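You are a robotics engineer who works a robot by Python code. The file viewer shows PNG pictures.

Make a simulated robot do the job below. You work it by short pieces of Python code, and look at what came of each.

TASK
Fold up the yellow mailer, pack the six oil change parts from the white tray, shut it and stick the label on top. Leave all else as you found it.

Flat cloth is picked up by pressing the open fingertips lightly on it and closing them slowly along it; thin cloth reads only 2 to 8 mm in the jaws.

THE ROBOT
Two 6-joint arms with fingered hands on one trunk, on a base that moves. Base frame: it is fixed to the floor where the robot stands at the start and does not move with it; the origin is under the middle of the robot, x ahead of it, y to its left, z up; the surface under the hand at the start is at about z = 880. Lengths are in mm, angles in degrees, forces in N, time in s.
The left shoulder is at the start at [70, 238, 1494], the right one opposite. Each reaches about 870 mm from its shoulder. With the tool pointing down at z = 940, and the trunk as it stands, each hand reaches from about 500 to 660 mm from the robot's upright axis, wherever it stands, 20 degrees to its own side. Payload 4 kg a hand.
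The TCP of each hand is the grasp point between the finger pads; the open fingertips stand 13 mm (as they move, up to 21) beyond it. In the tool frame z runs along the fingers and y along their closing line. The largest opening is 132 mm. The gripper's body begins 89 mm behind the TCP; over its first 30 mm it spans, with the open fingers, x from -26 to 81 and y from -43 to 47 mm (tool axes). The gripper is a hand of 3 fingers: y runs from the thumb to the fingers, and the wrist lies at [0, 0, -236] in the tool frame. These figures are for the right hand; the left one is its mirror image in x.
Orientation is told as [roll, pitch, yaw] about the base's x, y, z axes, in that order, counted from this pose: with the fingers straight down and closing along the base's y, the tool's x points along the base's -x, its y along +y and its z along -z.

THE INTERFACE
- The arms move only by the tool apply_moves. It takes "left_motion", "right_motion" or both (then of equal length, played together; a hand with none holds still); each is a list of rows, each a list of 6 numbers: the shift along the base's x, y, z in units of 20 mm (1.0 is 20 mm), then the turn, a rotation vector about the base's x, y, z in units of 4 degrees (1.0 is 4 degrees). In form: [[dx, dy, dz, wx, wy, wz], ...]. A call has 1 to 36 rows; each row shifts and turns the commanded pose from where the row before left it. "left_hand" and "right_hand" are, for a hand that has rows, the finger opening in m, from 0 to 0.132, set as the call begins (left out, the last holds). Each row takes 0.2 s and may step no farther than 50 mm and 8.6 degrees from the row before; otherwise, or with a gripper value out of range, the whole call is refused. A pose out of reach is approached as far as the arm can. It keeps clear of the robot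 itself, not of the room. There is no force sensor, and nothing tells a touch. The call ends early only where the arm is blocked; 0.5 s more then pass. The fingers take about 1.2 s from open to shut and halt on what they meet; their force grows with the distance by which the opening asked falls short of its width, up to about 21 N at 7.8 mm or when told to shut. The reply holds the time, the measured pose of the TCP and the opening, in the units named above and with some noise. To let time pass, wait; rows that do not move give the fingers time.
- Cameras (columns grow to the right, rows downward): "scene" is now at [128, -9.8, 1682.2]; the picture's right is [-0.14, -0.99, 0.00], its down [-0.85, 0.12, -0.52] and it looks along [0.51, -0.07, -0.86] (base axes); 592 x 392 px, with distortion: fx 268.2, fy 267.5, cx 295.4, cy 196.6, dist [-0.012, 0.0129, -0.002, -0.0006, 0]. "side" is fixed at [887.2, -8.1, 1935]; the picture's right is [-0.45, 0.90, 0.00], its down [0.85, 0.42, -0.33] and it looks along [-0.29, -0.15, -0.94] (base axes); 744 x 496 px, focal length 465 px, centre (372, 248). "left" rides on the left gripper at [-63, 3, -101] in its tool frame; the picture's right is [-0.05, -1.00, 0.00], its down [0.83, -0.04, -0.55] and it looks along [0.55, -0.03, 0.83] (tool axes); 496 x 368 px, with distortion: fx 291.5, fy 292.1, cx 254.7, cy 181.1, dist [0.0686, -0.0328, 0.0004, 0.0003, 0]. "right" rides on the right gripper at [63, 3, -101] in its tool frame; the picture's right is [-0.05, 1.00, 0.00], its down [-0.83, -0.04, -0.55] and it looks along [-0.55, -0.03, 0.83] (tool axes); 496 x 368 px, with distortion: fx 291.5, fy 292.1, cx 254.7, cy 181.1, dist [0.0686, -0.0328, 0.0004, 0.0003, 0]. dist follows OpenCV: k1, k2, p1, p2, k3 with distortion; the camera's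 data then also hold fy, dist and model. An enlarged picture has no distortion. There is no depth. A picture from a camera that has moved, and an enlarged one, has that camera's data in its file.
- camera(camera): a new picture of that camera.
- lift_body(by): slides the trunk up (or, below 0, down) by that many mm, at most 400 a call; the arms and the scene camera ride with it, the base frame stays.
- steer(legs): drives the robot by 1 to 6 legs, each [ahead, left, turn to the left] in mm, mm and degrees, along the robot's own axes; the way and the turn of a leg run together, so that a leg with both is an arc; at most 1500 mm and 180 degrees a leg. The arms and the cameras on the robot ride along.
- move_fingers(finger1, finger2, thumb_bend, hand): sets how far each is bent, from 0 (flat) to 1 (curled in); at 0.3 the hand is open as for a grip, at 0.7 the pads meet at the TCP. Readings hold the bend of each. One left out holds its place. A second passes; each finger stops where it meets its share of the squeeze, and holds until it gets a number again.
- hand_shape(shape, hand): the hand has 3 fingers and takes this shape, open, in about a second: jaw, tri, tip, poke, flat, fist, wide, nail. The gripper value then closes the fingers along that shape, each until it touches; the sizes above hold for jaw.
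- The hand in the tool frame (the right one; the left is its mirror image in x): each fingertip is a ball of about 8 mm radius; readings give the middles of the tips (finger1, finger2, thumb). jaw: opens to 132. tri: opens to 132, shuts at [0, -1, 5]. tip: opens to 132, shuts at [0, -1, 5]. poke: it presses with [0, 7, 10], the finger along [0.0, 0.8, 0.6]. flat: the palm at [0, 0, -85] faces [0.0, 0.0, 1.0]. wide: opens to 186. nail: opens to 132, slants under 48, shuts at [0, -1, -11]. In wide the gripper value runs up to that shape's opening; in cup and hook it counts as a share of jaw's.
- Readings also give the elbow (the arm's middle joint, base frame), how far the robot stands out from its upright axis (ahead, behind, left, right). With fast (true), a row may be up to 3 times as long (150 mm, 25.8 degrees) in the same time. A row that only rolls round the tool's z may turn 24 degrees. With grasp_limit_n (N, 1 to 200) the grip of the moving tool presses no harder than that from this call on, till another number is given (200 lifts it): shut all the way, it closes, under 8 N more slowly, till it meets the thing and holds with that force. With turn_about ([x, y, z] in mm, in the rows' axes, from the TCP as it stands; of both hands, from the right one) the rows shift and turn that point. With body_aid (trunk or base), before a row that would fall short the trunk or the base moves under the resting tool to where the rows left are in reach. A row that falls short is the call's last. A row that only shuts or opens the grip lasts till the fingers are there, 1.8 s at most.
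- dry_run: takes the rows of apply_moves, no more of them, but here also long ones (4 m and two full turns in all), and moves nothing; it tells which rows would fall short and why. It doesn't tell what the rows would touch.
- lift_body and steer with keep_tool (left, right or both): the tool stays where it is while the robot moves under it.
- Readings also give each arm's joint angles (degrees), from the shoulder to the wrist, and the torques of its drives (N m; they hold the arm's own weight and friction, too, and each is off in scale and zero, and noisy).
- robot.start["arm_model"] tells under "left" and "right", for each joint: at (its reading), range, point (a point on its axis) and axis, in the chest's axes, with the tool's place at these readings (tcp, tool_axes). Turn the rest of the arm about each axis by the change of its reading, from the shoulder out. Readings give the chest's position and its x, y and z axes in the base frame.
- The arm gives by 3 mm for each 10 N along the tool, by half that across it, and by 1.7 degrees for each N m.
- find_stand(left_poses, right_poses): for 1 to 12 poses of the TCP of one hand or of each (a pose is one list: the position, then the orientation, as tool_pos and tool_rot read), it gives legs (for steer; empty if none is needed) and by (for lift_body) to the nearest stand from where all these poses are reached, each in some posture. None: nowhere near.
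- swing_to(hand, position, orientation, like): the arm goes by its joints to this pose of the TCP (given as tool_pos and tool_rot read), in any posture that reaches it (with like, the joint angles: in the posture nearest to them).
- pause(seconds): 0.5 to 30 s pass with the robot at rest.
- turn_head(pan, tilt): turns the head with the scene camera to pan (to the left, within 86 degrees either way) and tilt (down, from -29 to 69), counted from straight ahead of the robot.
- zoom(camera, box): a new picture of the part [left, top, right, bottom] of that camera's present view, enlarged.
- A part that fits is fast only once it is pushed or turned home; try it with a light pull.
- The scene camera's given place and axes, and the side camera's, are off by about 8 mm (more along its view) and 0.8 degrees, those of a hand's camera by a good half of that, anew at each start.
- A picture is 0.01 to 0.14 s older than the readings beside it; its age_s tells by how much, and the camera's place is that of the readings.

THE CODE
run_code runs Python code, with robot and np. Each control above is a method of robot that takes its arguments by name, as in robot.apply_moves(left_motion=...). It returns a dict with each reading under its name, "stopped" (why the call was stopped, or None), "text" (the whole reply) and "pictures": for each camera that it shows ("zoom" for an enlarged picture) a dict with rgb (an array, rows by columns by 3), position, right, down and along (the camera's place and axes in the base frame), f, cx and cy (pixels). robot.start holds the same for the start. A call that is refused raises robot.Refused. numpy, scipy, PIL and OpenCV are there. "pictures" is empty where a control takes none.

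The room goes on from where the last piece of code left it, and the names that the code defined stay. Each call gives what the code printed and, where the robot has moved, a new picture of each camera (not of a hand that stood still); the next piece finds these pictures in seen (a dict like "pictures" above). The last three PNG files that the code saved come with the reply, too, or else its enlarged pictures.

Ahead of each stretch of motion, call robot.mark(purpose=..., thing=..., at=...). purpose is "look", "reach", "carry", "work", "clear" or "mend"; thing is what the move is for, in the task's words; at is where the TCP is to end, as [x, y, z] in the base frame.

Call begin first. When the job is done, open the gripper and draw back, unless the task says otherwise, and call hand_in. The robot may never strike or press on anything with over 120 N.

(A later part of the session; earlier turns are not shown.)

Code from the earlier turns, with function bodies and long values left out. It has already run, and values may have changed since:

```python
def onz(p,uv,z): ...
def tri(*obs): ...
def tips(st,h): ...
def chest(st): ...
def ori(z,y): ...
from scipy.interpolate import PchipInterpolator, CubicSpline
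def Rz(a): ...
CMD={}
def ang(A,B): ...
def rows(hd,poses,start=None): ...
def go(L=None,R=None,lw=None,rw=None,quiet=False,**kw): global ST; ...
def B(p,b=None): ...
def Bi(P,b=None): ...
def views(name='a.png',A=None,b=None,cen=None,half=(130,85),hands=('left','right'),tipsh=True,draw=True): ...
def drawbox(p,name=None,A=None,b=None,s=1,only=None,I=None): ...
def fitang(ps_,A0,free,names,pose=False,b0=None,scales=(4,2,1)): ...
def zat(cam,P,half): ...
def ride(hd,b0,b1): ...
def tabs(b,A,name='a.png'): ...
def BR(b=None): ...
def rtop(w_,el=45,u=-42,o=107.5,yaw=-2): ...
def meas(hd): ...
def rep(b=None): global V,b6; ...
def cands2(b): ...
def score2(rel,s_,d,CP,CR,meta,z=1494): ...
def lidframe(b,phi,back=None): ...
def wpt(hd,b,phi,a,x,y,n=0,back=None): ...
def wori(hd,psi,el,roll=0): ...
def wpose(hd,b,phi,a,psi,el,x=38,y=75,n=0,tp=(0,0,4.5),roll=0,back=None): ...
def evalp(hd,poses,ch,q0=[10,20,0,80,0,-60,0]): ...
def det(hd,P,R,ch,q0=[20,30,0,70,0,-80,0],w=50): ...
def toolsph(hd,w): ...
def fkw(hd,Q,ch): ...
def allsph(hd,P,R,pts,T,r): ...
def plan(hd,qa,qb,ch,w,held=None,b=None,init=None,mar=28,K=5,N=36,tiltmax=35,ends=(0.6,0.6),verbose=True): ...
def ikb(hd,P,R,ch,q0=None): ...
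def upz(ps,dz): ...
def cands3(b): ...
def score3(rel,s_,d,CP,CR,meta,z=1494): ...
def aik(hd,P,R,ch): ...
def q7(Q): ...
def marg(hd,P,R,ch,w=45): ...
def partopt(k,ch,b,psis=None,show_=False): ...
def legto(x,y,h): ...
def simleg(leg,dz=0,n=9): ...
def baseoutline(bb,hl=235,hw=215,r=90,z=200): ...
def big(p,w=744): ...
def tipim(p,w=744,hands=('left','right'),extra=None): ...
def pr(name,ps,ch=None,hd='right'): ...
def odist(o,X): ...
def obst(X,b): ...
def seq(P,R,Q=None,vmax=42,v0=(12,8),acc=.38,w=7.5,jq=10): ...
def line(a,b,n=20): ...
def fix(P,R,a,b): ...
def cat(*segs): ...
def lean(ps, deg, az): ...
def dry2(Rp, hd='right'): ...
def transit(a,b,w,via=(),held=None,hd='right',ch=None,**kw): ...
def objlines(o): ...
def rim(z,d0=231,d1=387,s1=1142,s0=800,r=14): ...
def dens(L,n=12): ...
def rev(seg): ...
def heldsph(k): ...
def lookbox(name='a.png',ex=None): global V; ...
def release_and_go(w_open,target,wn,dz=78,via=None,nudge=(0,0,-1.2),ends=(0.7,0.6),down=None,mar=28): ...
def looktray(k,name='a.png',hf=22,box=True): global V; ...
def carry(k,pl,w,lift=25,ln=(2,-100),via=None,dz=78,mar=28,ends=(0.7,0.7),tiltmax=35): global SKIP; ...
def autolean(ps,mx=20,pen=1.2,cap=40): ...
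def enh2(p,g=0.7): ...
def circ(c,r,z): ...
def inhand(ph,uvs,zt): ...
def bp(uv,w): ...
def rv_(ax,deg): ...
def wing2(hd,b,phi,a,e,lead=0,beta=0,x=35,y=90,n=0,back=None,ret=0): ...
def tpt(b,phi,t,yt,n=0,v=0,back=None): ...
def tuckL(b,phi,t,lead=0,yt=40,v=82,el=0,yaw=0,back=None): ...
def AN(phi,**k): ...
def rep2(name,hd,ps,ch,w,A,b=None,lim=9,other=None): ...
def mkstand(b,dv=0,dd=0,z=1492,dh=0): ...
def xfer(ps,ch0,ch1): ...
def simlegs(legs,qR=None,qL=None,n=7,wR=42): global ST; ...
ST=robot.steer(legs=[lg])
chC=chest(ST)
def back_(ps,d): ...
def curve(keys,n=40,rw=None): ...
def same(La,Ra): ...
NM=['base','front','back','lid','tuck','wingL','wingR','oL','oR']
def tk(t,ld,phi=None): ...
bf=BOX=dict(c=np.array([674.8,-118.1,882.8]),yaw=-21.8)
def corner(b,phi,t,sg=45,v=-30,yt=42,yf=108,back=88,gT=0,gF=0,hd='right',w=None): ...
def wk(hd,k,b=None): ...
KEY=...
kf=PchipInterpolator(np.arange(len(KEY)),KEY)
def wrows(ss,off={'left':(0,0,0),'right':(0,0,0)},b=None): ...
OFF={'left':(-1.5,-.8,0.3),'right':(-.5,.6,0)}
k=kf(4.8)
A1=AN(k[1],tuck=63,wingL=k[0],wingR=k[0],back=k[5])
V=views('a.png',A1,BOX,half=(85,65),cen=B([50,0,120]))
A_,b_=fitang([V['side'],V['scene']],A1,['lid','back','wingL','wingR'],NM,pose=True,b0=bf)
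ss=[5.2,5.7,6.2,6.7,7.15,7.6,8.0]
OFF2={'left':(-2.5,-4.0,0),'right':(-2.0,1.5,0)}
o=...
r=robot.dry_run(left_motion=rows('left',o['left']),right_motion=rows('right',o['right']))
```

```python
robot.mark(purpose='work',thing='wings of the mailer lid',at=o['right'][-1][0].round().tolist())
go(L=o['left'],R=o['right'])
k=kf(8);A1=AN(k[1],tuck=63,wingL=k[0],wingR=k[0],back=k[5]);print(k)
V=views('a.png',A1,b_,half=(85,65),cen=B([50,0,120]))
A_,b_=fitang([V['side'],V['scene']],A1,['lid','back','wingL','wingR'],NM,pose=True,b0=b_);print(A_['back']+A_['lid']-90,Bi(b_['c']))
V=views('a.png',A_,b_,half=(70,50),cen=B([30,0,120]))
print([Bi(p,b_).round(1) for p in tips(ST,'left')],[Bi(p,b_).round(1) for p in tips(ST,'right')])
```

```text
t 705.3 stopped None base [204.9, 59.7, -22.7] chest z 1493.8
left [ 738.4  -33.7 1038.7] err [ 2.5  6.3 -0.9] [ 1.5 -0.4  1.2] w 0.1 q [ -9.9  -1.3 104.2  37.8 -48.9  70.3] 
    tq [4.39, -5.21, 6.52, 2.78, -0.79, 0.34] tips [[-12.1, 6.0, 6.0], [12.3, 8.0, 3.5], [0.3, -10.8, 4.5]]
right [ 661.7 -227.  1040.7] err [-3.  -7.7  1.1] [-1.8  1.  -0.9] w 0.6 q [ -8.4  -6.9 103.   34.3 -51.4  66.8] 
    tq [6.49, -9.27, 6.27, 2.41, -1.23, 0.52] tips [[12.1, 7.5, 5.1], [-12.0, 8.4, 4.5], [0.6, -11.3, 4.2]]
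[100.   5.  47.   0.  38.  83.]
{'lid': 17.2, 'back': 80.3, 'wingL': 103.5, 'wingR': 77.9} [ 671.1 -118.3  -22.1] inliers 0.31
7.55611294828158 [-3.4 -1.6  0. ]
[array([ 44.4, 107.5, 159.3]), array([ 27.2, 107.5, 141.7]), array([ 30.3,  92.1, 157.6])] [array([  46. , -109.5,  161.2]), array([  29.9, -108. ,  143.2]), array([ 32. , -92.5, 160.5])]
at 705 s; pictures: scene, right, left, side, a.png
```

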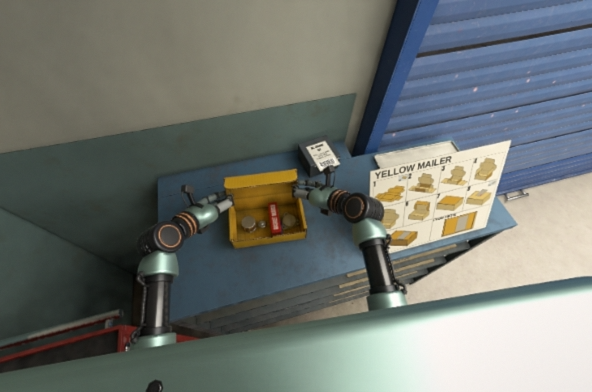

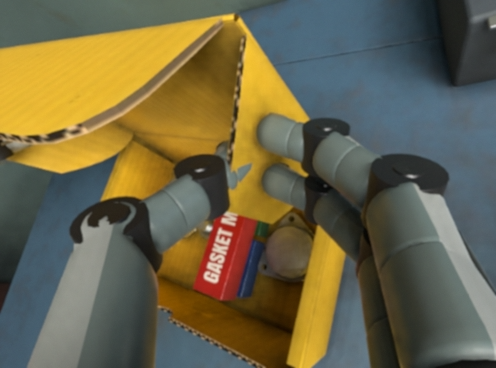

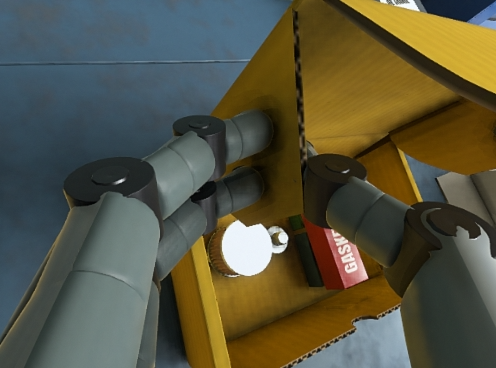

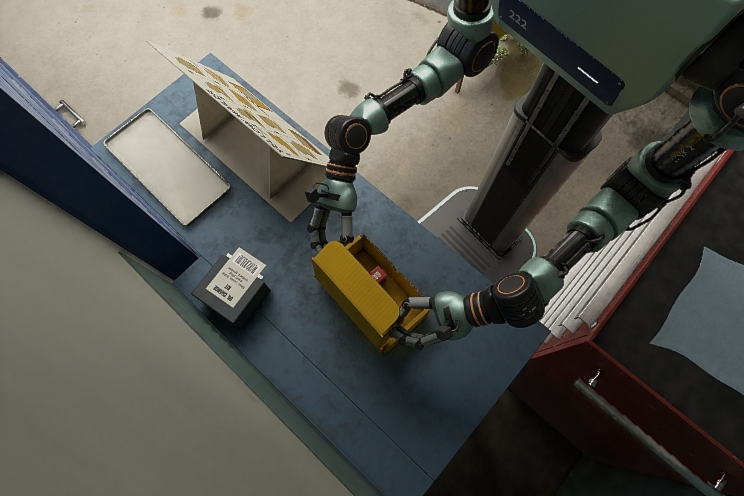

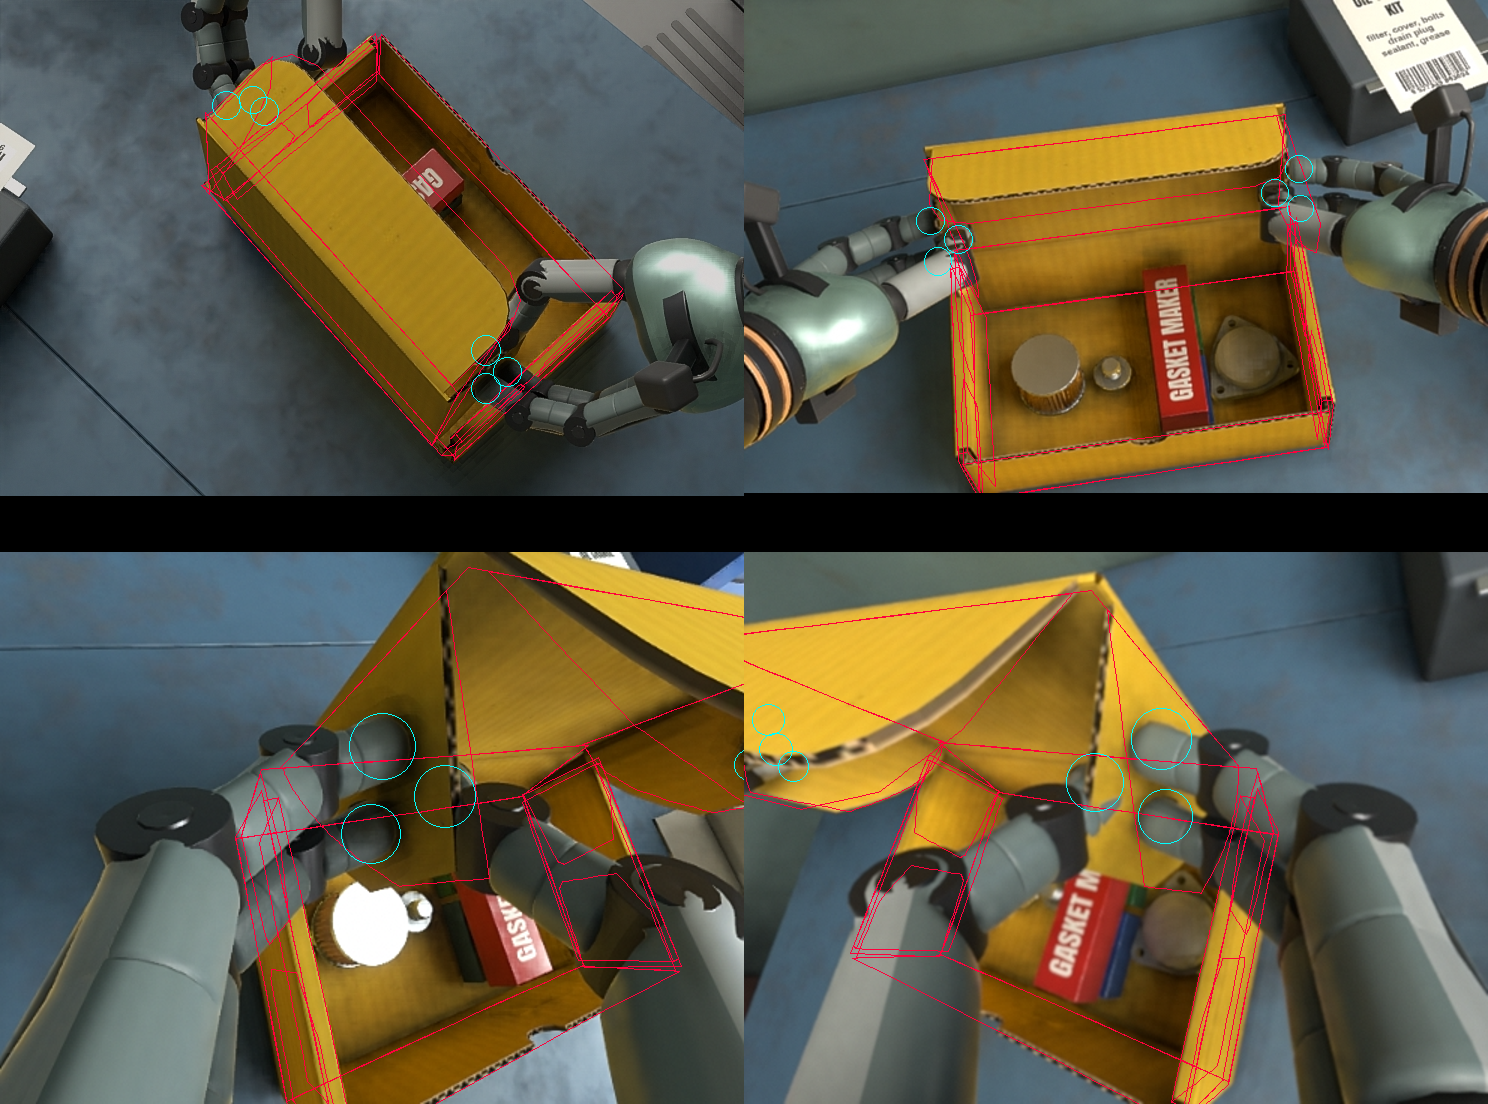

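```python
best=None
for ph,bk in ((2,82),(4,85),(2,88),(0,84)):
    A1=AN(ph,tuck=63,wingL=95,wingR=94,back=bk)
    A_,b2=fitang([V['side'],V['scene']],A1,['lid','back','tuck'],['base','front','lid','tuck','oL','oR'],pose=True,b0=b_,scales=(2,1));print('  phi',A_['back']+A_['lid']-90,Bi(b2['c']))
S1=zat('side',B([20,0,110]),68);S2=zat('scene',B([20,0,100]),42)
for p,n in((S1,'a.png'),(S2,'b.png')): drawbox(p,None,A_,b2,1400/p['rgb'].shape[1]).save(n)
```

```text
{'lid': -0.3, 'back': 100.3, 'tuck': -3.5} [ 671.  -118.5  -22.1] inliers 0.44
  phi 9.99196840224353 [-3.4 -1.8  0. ]
{'lid': -1.8, 'back': 93.0, 'tuck': 61.7} [ 671.  -118.5  -22.1] inliers 0.35
  phi 1.175928538624234 [-3.4 -1.8  0. ]
{'lid': -0.1, 'back': 100.2, 'tuck': -3.6} [ 671.  -118.5  -22.1] inliers 0.44
  phi 10.058897893511087 [-3.4 -1.8  0. ]
{'lid': 0.2, 'back': 99.9, 'tuck': -3.7} [ 671.  -118.5  -22.1] inliers 0.44
  phi 10.180438952592837 [-3.4 -1.8  0. ]
at 705 s; pictures: a.png, b.png
```

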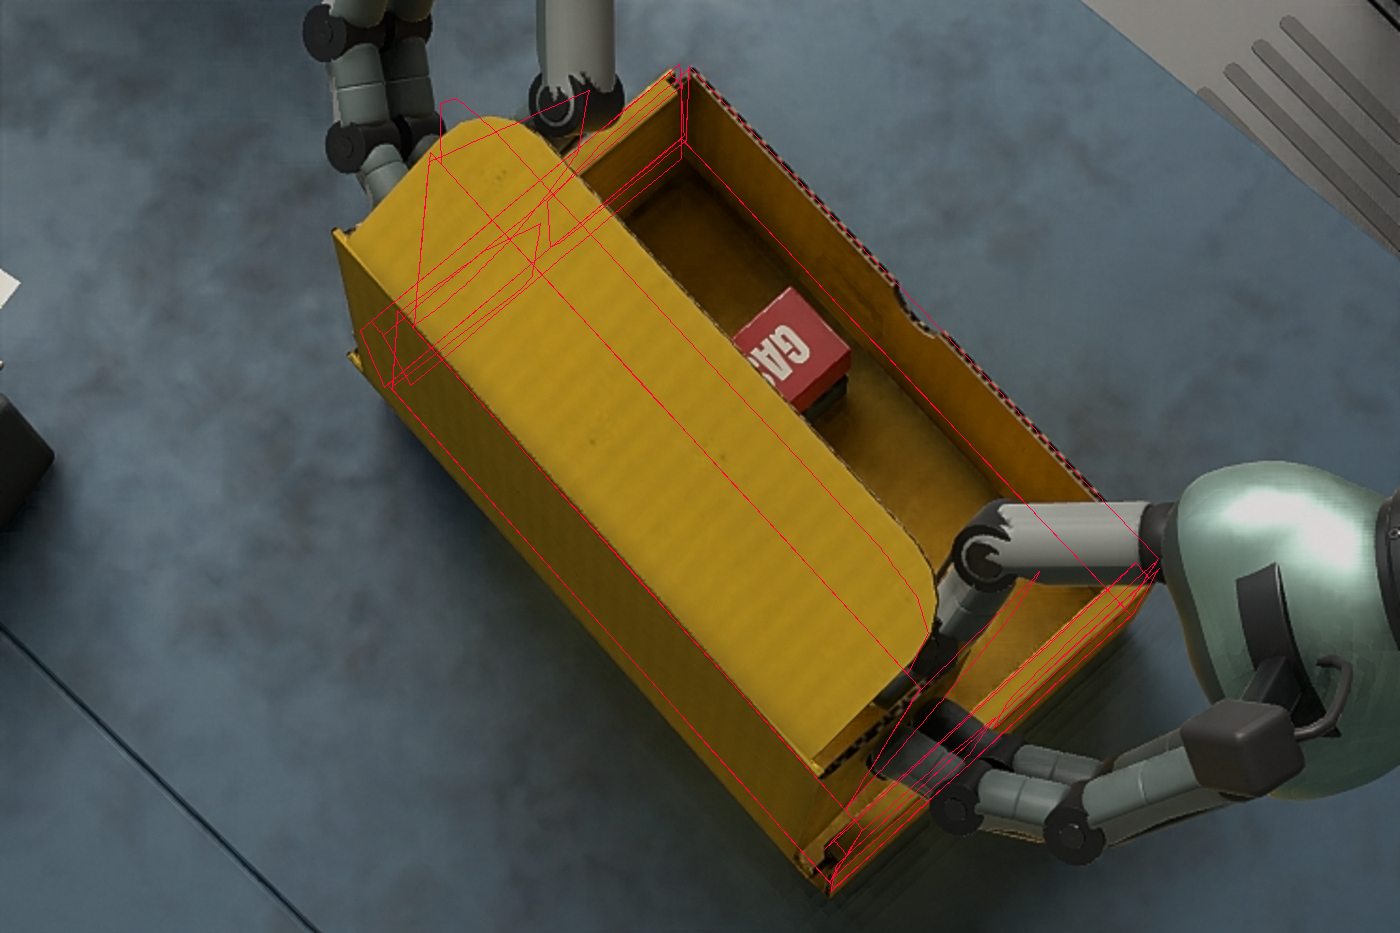

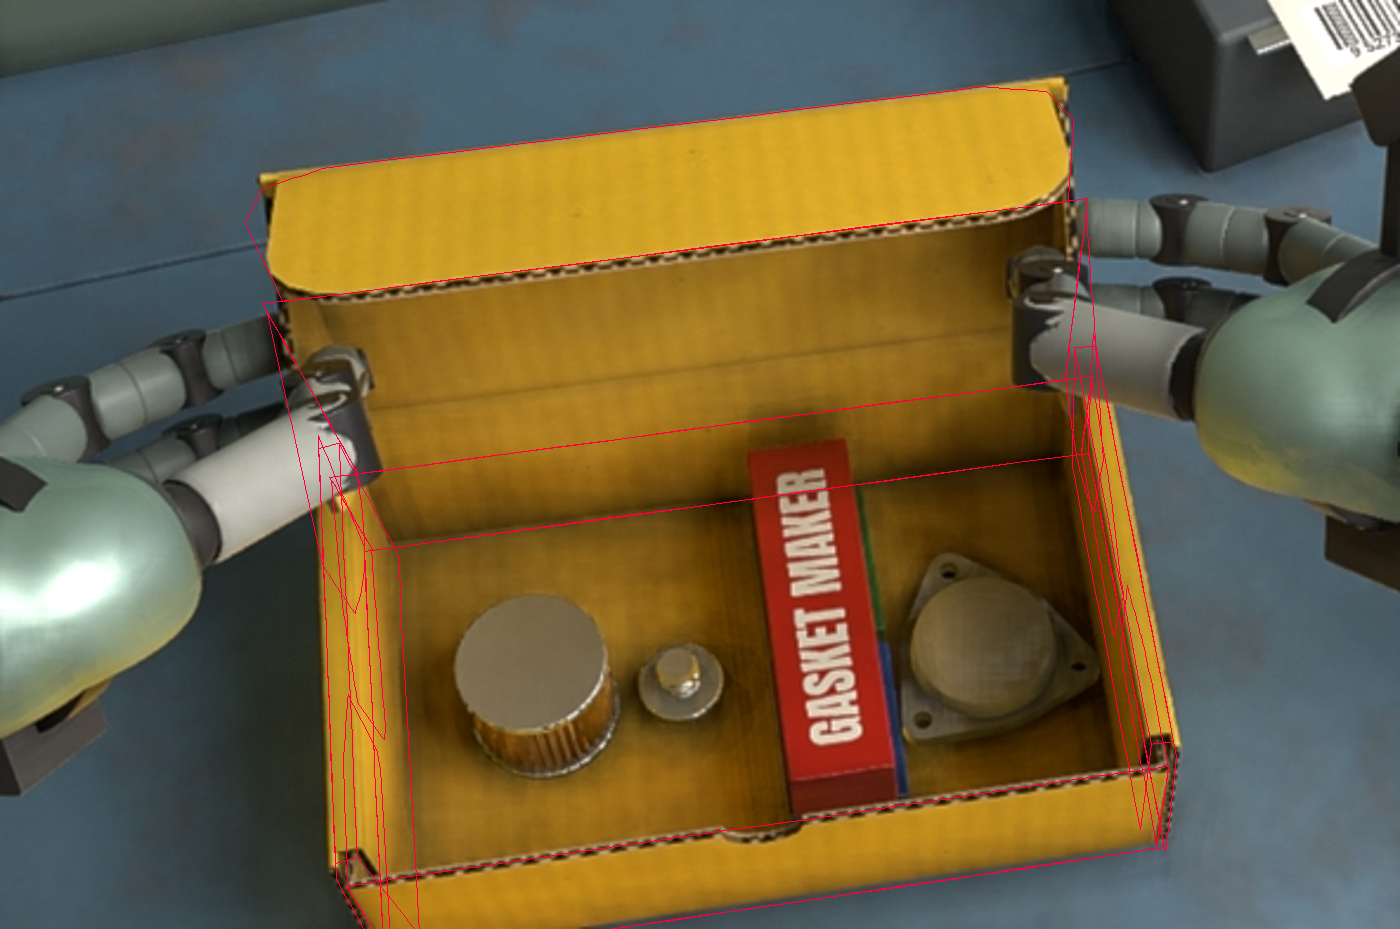

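```python
bf=BOX=dict(c=np.array([671.0,-118.5,882.8]),yaw=-22.1)
def px(p,uv,W=1400): s=W/p['rgb'].shape[1];return (np.array(uv)+.5)/s-.5
for n,a_,b2 in (('KR',(340,233),(1062,85)),('KL',(820,771),(263,182))):
    X,e=tri((S1,px(S1,a_)),(S2,px(S2,b2)));print(n,Bi(X).round(1),e)
for uv in ((372,410),(700,368),(1010,330)): print('hinge',Bi(onz(S2,px(S2,uv),882.8+67)).round(1))
for uv in ((352,357),(829,893)): print('backtop',Bi(onz(S1,px(S1,uv),882.8+68)).round(1))
for uv in ((400,295),(950,220)): print('tucktip ray',[Bi(onz(S2,px(S2,uv),882.8+w)).round(1) for w in (215,225)])
for uv in ((600,205),(880,510)): print('tucktip ray',[Bi(onz(S1,px(S1,uv),882.8+w)).round(1) for w in (215,225)])
```

```text
KR [  66.8 -101.6  196.1] [0.7, 0.7]
KL [ 67.3 101.6 196.7] [0.1, 0.1]
hinge [75.6 98.  67. ]
hinge [75.3  2.4 67. ]
hinge [ 74.3 -89.7  67. ]
backtop [  75.9 -108.5   68. ]
backtop [ 75.5 118.4  68. ]
tucktip ray [array([ 16.2,  66.5, 215. ]), array([  9.6,  65. , 225. ])]
tucktip ray [array([ 17.6, -66.3, 215. ]), array([ 10.9, -65.6, 225. ])]
tucktip ray [array([  9.9, -52.7, 215. ]), array([ 11.7, -49.9, 225. ])]
tucktip ray [array([ 10.5,  62.7, 215. ]), array([ 12.3,  64.2, 225. ])]
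at 705 s; pictures: none, as the robot has not moved
```

```python
KEY=np.array([(100,3.8,47,0,38,83),(100,14,47,0,36,84.5),(100,26,50,0,34,86.5),(99,38,54,0,33,88),(96,47,58,0,31,88),(92,50,59,0,29,88)])
kf=PchipInterpolator(np.arange(len(KEY)),KEY)
OFF3={hd:BR(bf).T@(CMD[hd][0]-wk(hd,KEY[0])[0]) for hd in('left','right')};print(OFF3,[ang(CMD[hd][1],wk(hd,KEY[0])[1]) for hd in OFF3])
o=wrows([.3,.7,1.1,1.5,1.85,2.2,2.5],OFF3)
for s in (1,2,3,4,5):
    k=kf(s);ps=wk('right',k);rep2('%d'%k[1],'right',(ps[0]+BR(bf)@OFF3['right'],ps[1]),chC,3,AN(k[1],tuck=62,wingL=k[0],wingR=k[0],back=k[5]),lim=12)
r=robot.dry_run(left_motion=rows('left',o['left']),right_motion=rows('right',o['right']));print(r['text'][:100])
```

```text
{'left': array([-1.5, -2.1, -0.9]), 'right': array([ 0. ,  3.4, -0.9])} [np.float64(1.2369303578238822), np.float64(1.2369303578238815)]
left [1.7, 4.1, 4.3, 3.7, 2.9, 3.0, 2.5]
right [1.8, 4.1, 4.3, 3.7, 2.9, 3.0, 2.5]
14 r [-14, -8, 100, 46, -39, 50] reach186 wingR:f2tip:-4
26 r [-18, -9, 96, 68, -30, 23] reach169 wingR:f2tip:-4
38 r [-19, -7, 88, 99, -29, -11] reach140 tuck:th:11 wingR:f2tip:-4
47 r [-18, -6, 82, 114, -32, -29] reach119 tuck:th:8 wingR:f2tip:-4 oR:f2:11 sR:f2:11 iR:f2tip:11
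50 r [-18, -6, 80, 116, -33, -35] reach115 tuck:th:8 wingR:f2tip:-4 oR:f2:8 sR:f2tip:7 iR:f2tip:7
every row is in reach
left fingertips at the last pose, as now bent (base frame): [[711.0, -23.0, 10
at 705 s; pictures: scene, side
```

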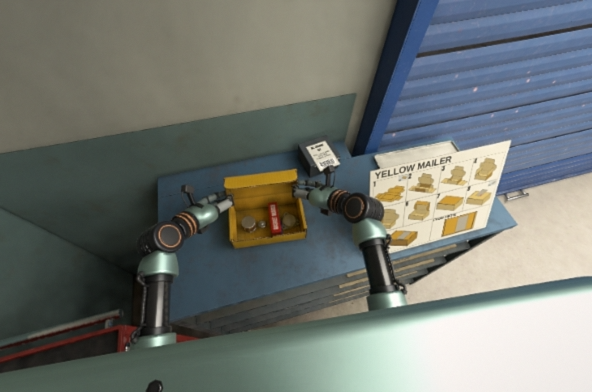

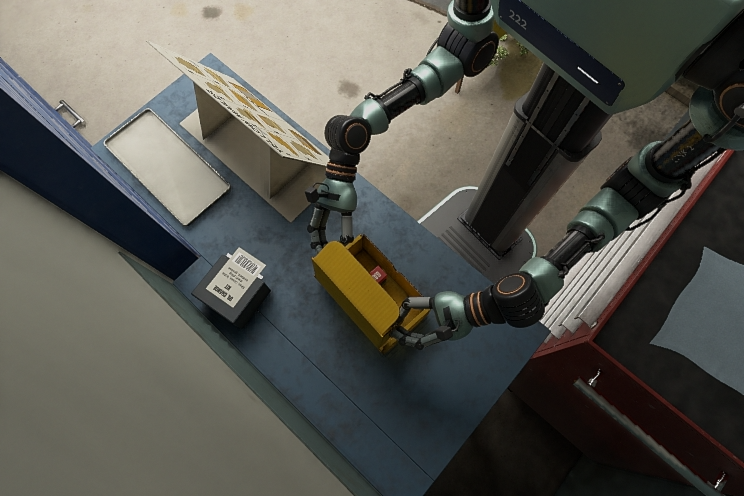

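```python
KEY=np.array([(100,3.8,47,0,38,83),(100,14,47,0,37,84.5),(100,26,48,0,36,86.5),(99,38,53,0,34,88),(96,47,58,0,32,88),(92,50,59,0,29,88)])
kf=PchipInterpolator(np.arange(len(KEY)),KEY)
o=wrows([.3,.7,1.1,1.5,1.85,2.2,2.5],OFF3)
robot.mark(purpose='work',thing='lid of the mailer',at=o['right'][-1][0].round().tolist())
go(L=o['left'],R=o['right'])
k=kf(2.5);A1=AN(k[1],tuck=62,wingL=96,wingR=96,back=k[5]);print(k)
V=views('a.png',A1,bf,half=(70,50),cen=B([10,0,100]))
print([Bi(p).round(1) for p in tips(ST,'left')],[Bi(p).round(1) for p in tips(ST,'right')])
```

```text
left [1.7, 4.1, 4.3, 4.4, 3.8, 3.4, 2.2]
right [1.7, 4.1, 4.3, 4.4, 3.8, 3.4, 2.2]
t 707.4 stopped None base [204.9, 59.7, -22.7] chest z 1493.8
left [ 698.2  -18.9 1010.6] err [2.2 4.9 1.8] [ 0.8 -0.3  1.7] w 0.0 q [-20.5  -2.6  93.1  95.  -26.6  -0.4] 
    tq [2.42, -2.48, 5.71, 0.27, -2.93, 0.31] tips [[-11.8, 7.4, 5.9], [11.6, 9.0, 5.1], [0.3, -10.2, 4.9]]
right [ 624.9 -209.1 1011.9] err [ 0.1 -5.9  3.1] [-0.8  0.1 -1.3] w 0.0 q [-19.2  -7.2  92.   89.9 -28.2  -0.2] 
    tq [-0.63, -5.9, 2.71, -0.16, -3.02, 0.41] tips [[12.5, 8.7, 4.6], [-11.8, 9.8, 4.6], [-0.5, -9.6, 3.7]]
[99.7 32.2 50.1  0.  35.1 87.5]
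[array([ -0.7, 107.9, 136. ]), array([ -7.6, 106.7, 113.6]), array([-12.2,  91.3, 128.9])] [array([   2.5, -108.4,  137.9]), array([  -4.1, -106.4,  114.6]), array([ -9.5, -91.1, 130.2])]
at 707 s; pictures: scene, right, left, side, a.png
```

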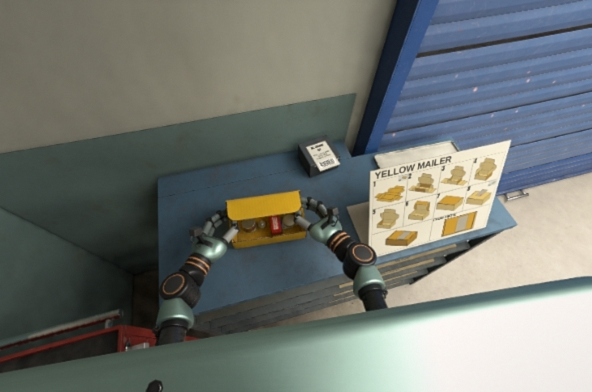

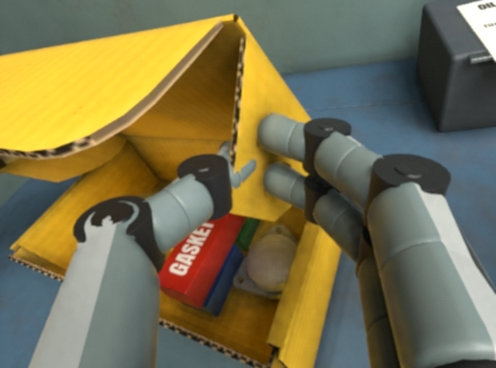

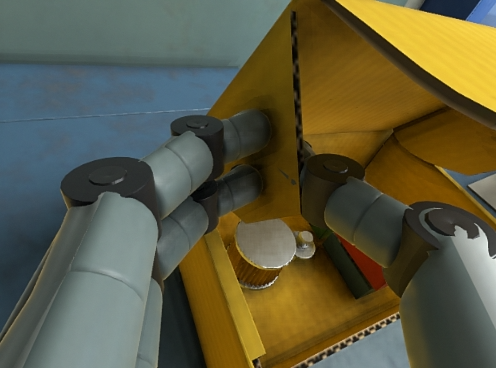

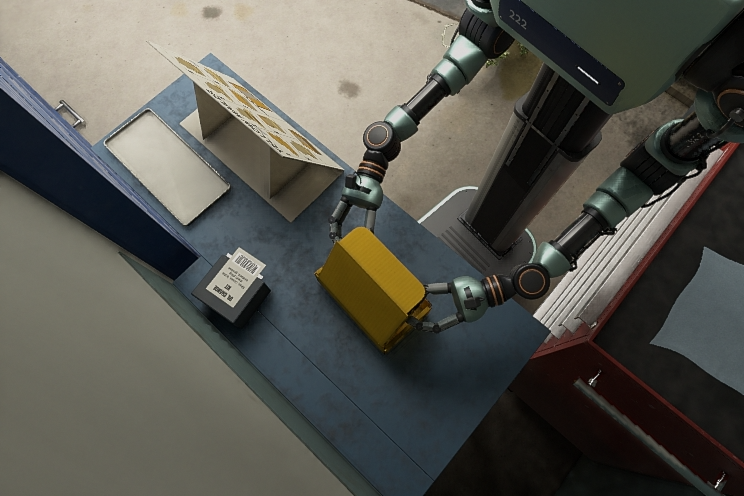

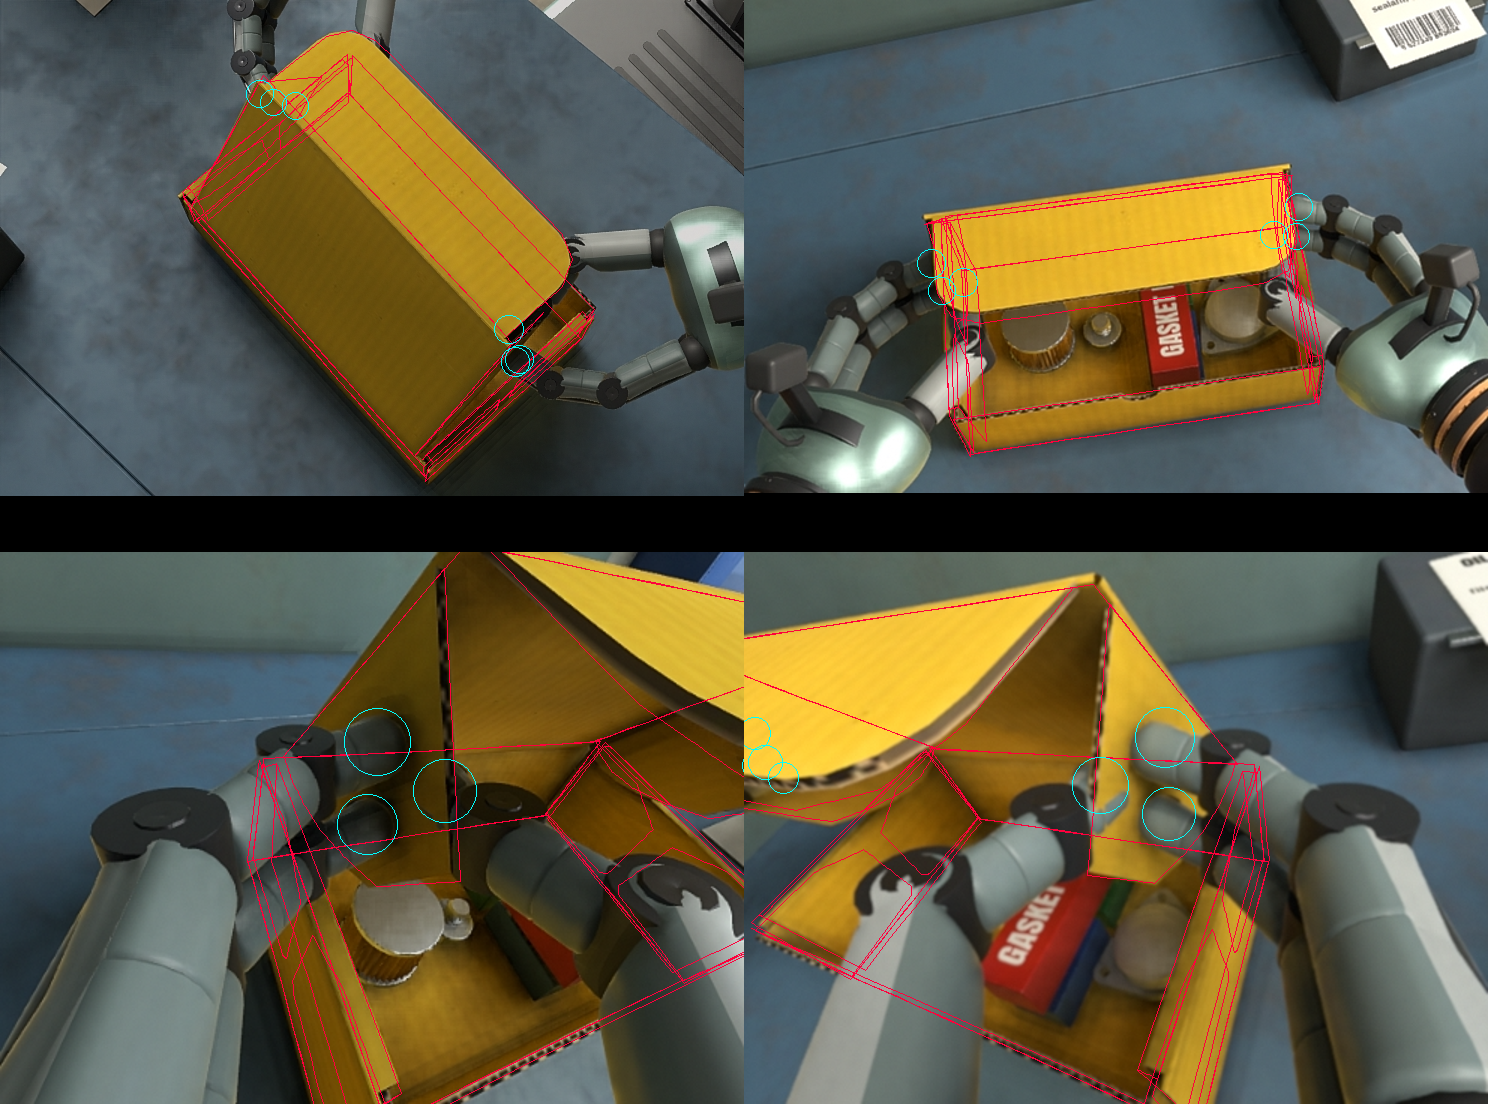

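```python
KEY=np.array([(99.7,32.2,50.1,0,35.1,87.5),(99,40,54,0,33,87),(96,47,58,0,30,86.5),(91,50,59,0,26,86.5)])
kf=PchipInterpolator(np.arange(len(KEY)),KEY)
OFF4={'left':np.array([-1.5,-1.0,-1.5]),'right':np.array([-1.0,1.5,-1.5])}
ss=[.35,.9,1.5,2.1,2.6,3.0]
o={hd:[(lambda ps,f:(ps[0]+BR(bf)@((1-f)*OFF3[hd]+f*OFF4[hd]),ps[1]))(wk(hd,kf(s)),np.clip((s-1.5)/1.5,0,1)) for s in ss] for hd in('left','right')}
for hd in o:
    print([round(float(ang(a_[1],b2[1])),1) for a_,b2 in zip([CMD[hd]]+o[hd],o[hd])])
    for w in (3,20): rep2('end',hd,o[hd][-1],chC,w,AN(50,tuck=62,wingL=90,wingR=90,back=86),lim=14)
print(aik('right',np.array([p[0] for p in o['right']]),np.array([p[1] for p in o['right']]),chC)[0].round())
```

```text
[1.4, 2.1, 2.0, 2.4, 2.3, 2.1]
end l [-19, -3, 82, 122, -30, -38] reach121 tuck:th:9 wingL:f2tip:-2 oL:f2tip:7 sL:f2tip:5 iL:f2tip:5
end l [-19, -3, 82, 122, -30, -38] reach121 tuck:th:8 wingL:f2tip:6 oL:f2tip:7 sL:f2tip:7 iL:f2tip:8
[1.4, 2.1, 2.0, 2.4, 2.3, 2.1]
end r [-18, -7, 81, 117, -31, -37] reach117 tuck:th:9 wingR:f2tip:-2 oR:f2tip:7 sR:f2tip:6 iR:f2tip:6
end r [-18, -7, 81, 117, -31, -37] reach117 tuck:th:8 wingR:f2tip:5 oR:f2tip:6 sR:f2tip:6 iR:f2tip:9
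[[-18.  -7.  89.  97. -30.  -8.]
 [-18.  -7.  86. 105. -30. -17.]
 [-18.  -7.  83. 111. -31. -25.]
 [-18.  -7.  82. 115. -31. -31.]
 [-18.  -7.  81. 117. -31. -35.]
 [-18.  -7.  81. 117. -31. -37.]]
at 707 s; pictures: none, as the robot has not moved
```

```python
robot.mark(purpose='work',thing='lid of the mailer',at=o['right'][-1][0].round().tolist())
go(L=o['left'],R=o['right'])
A1=AN(50,tuck=62,wingL=91,wingR=91,back=86)
V=views('a.png',A1,bf,half=(70,50),cen=B([0,0,90]))
print([Bi(p).round(1) for p in tips(ST,'left')],[Bi(p).round(1) for p in tips(ST,'right')])
```

```text
t 709.0 stopped None base [204.9, 59.8, -22.7] chest z 1492.9
left [686.6  -9.9 982.7] err [0.6 3.2 1.6] [-0.5 -0.2  0.5] w 0.0 q [-19.9  -2.8  83.1 123.  -30.  -38.4] 
    tq [1.69, -0.28, 4.37, -0.34, -0.79, 0.0] tips [[-12.0, 6.5, 5.6], [11.7, 8.1, 5.8], [1.1, -8.3, 3.6]]
right [ 609.6 -206.5  985. ] err [ 0.7 -2.2  3.9] [ 0.1 -0.2 -0.6] w 0.4 q [-18.9  -6.8  82.5 116.9 -30.2 -36.8] 
    tq [2.14, -3.37, 3.76, -0.12, -0.79, 0.01] tips [[11.9, 5.8, 3.2], [-12.3, 7.2, 4.9], [-0.5, -9.6, 3.7]]
[array([-16.9, 110.3, 110.5]), array([-19.6, 111.1,  86.9]), array([-26.8,  97.4,  99.1])] [array([ -16.7, -108.8,  113.1]), array([ -18.3, -108.9,   88.8]), array([-24.5, -94.4, 102. ])]
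at 709 s; pictures: scene, right, left, side, a.png
```

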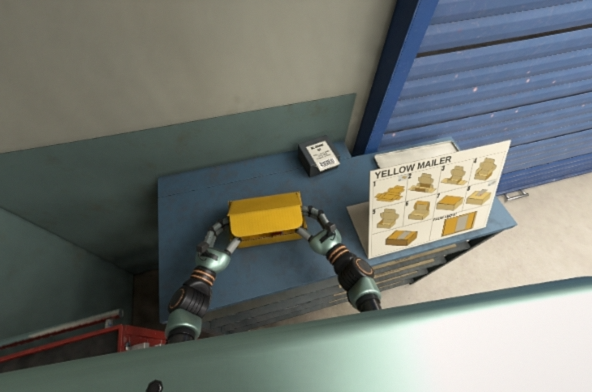

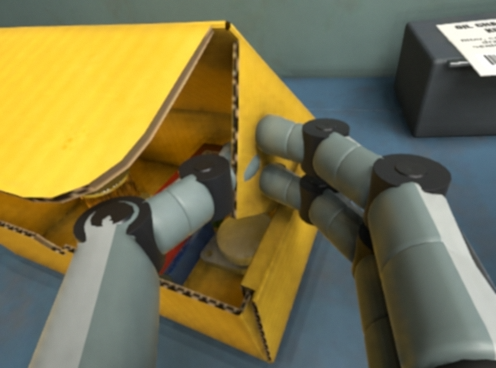

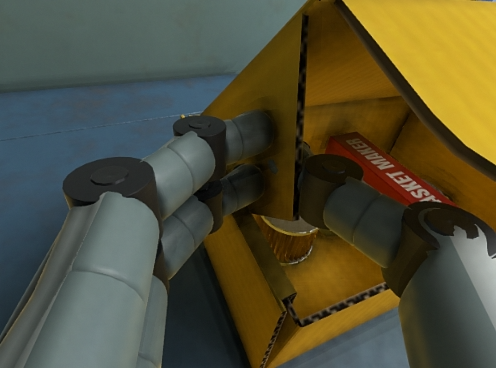

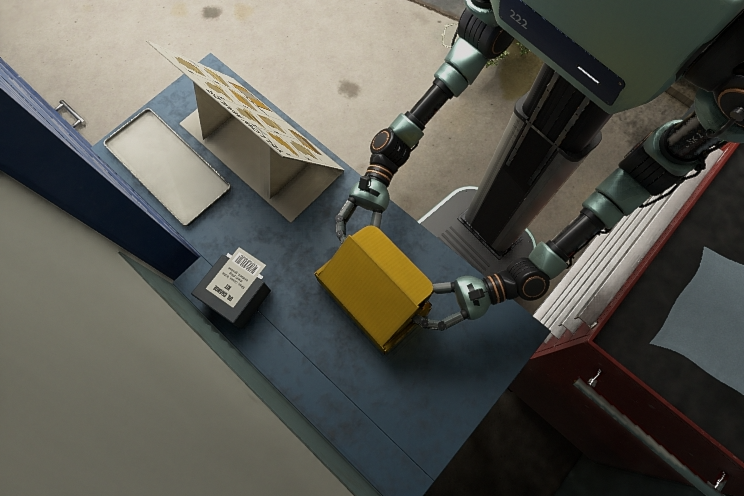

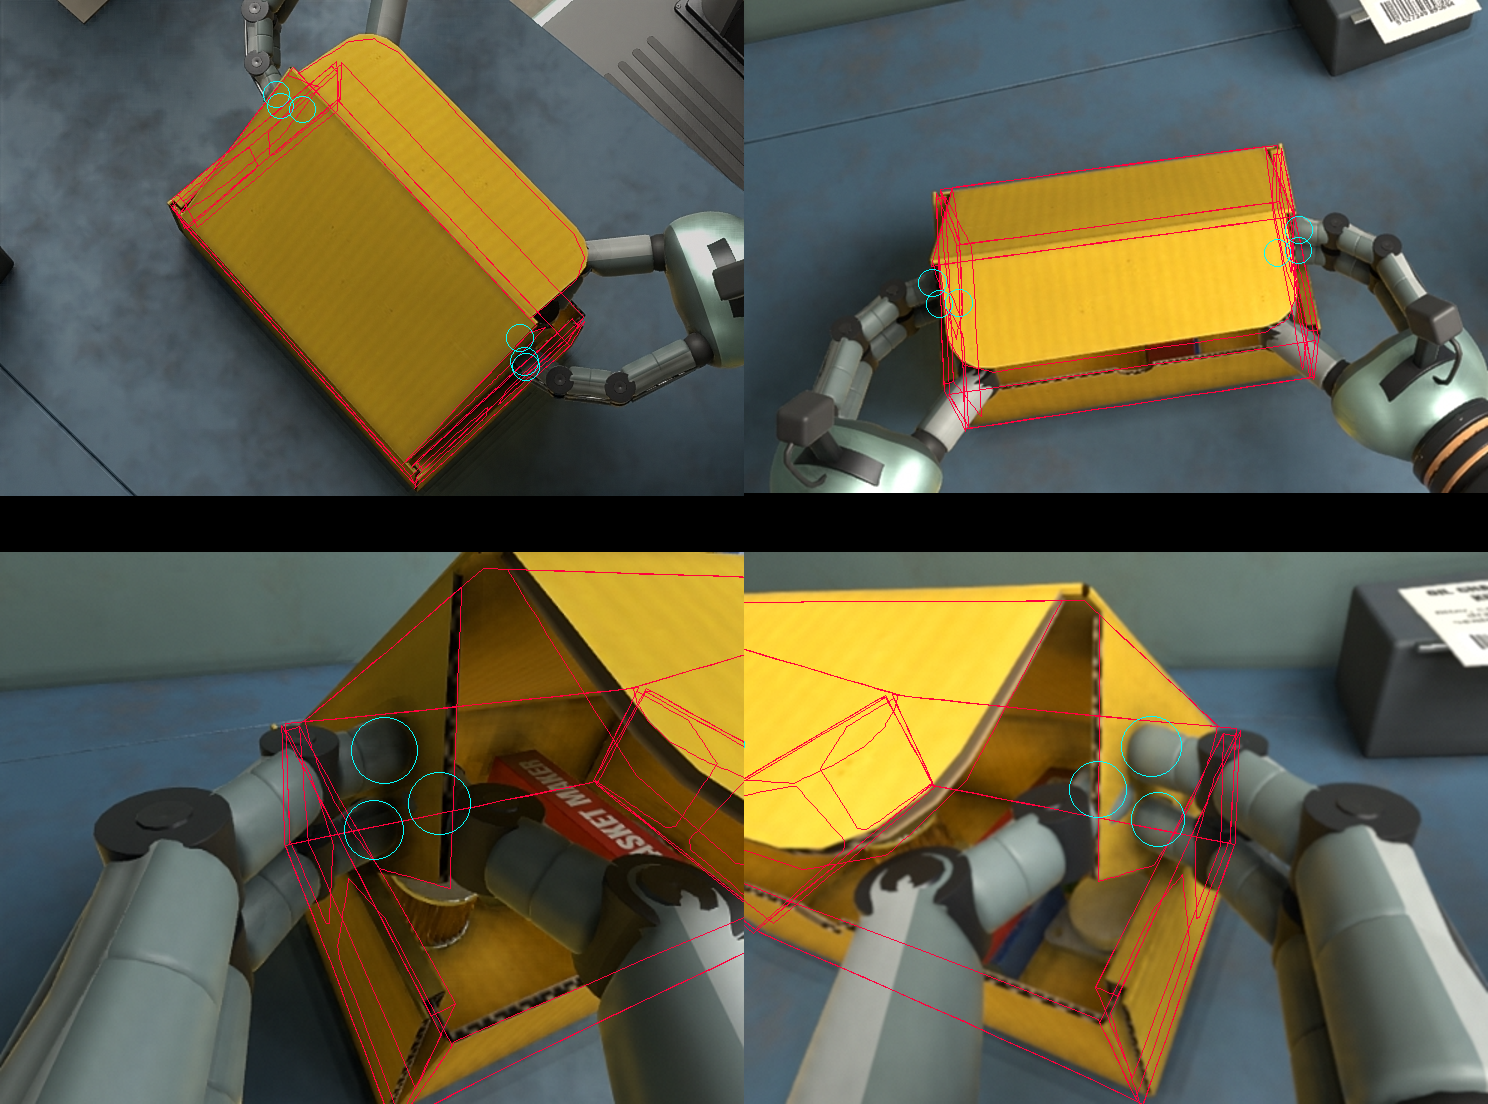

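```python
S1=zat('side',B([0,0,100]),68);S2=zat('scene',B([0,0,90]),42)
def ballpose(hd,b,c,gam,sg,w,ball='f2',yaw=0):
    m=1 if hd=='left' else -1;g=np.radians(gam);z0=-np.array([np.sin(g),0,np.cos(g)]);y=np.array([np.cos(g),0,-np.sin(g)])
    R=BR(b)@Rz(yaw)@ori(z0*np.cos(np.radians(sg))-m*np.array([0,1,0])*np.sin(np.radians(sg)),y)
    tp={'f2':[12*m,w/2+8,4.8],'f1':[-12*m,w/2+8,4.8],'th':[0,-w/2-9,3.8]}[ball]
    return B(c,b)-R@np.array(tp,float),R
def lidpt(b,phi,y,v,n=9.5,back=None):
    H,ey,en=lidframe(b,phi,back);return H+y*ey-n*en+[0,v,0]
for lh,th in (('right','left'),('left','right')):
    m=1 if lh=='left' else -1;print('lid hand',lh)
    for ph,t,yt,gl,gt in ((49,61,50,24,-28),(55,106,40,20,-48),(67,104,37,12,-54),(91,88,0,0,0)):
        A1=AN(ph,tuck=t,wingL=90,wingR=90,back=86)
        pl=ballpose(lh,bf,lidpt(bf,ph,90,m*15,back=86),gl,52,20);pt=ballpose(th,bf,tpt(bf,ph,t,yt,9.5,-m*20,86),gt,52,24)
        rep2('lid%d'%ph,lh,pl,chC,20,A1,other=(*pt,24) if yt else None)
        if yt:rep2('  tuck%d'%ph,th,pt,chC,24,A1)
for p,n in((S1,'a.png'),(S2,'b.png')): drawbox(p,None,AN(49,tuck=61,wingL=90,wingR=90,back=85),bf,1400/p['rgb'].shape[1]).save(n)
```

```text
lid hand right
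lid49 r [29, -6, 55, 48, -99, 16] reach47 lid:thtip:-1 tuck:thtip:-1 sign:fore:36
  tuck49 l [-16, -5, 107, 51, -75, -22] reach214 tuck:f2tip:0
lid55 r [25, -7, 61, 47, -98, 14] reach59 lid:thtip:0 tuck:thtip:0 sign:fore:34 OTHER:thtip:35
  tuck55 l [-16, -4, 94, 65, -57, -54] reach161 tuck:f2tip:0
lid67 r [18, -7, 68, 46, -94, 8] reach79 lid:f2tip:1 tuck:thtip:3 sign:wrist:28 OTHER:thtip:34
  tuck67 l [-16, -3, 86, 75, -53, -70] reach134 front:f2tip:8 tuck:f2tip:0
lid91 r [11, -7, 72, 45, -84, -5] reach89 lid:f2tip:0 sign:wrist:27
lid hand left
lid49 l [27, -3, 58, 52, -100, 17] reach53 lid:thtip:-1 tuck:thtip:-1
  tuck49 r [-15, -11, 106, 45, -77, -24] reach208 tuck:f2tip:0
lid55 l [24, -3, 63, 51, -99, 14] reach66 lid:thtip:0 tuck:thtip:0 OTHER:thtip:35
  tuck55 r [-16, -8, 93, 61, -58, -55] reach156 tuck:f2tip:0
lid67 l [17, -3, 70, 50, -94, 8] reach85 lid:f2tip:1 tuck:thtip:3 OTHER:thtip:34
  tuck67 r [-15, -8, 85, 70, -54, -70] reach130 front:f2tip:8 tuck:f2tip:0
lid91 l [9, -3, 74, 49, -85, -4] reach94 lid:f2tip:0
at 709 s; pictures: a.png, b.png
```

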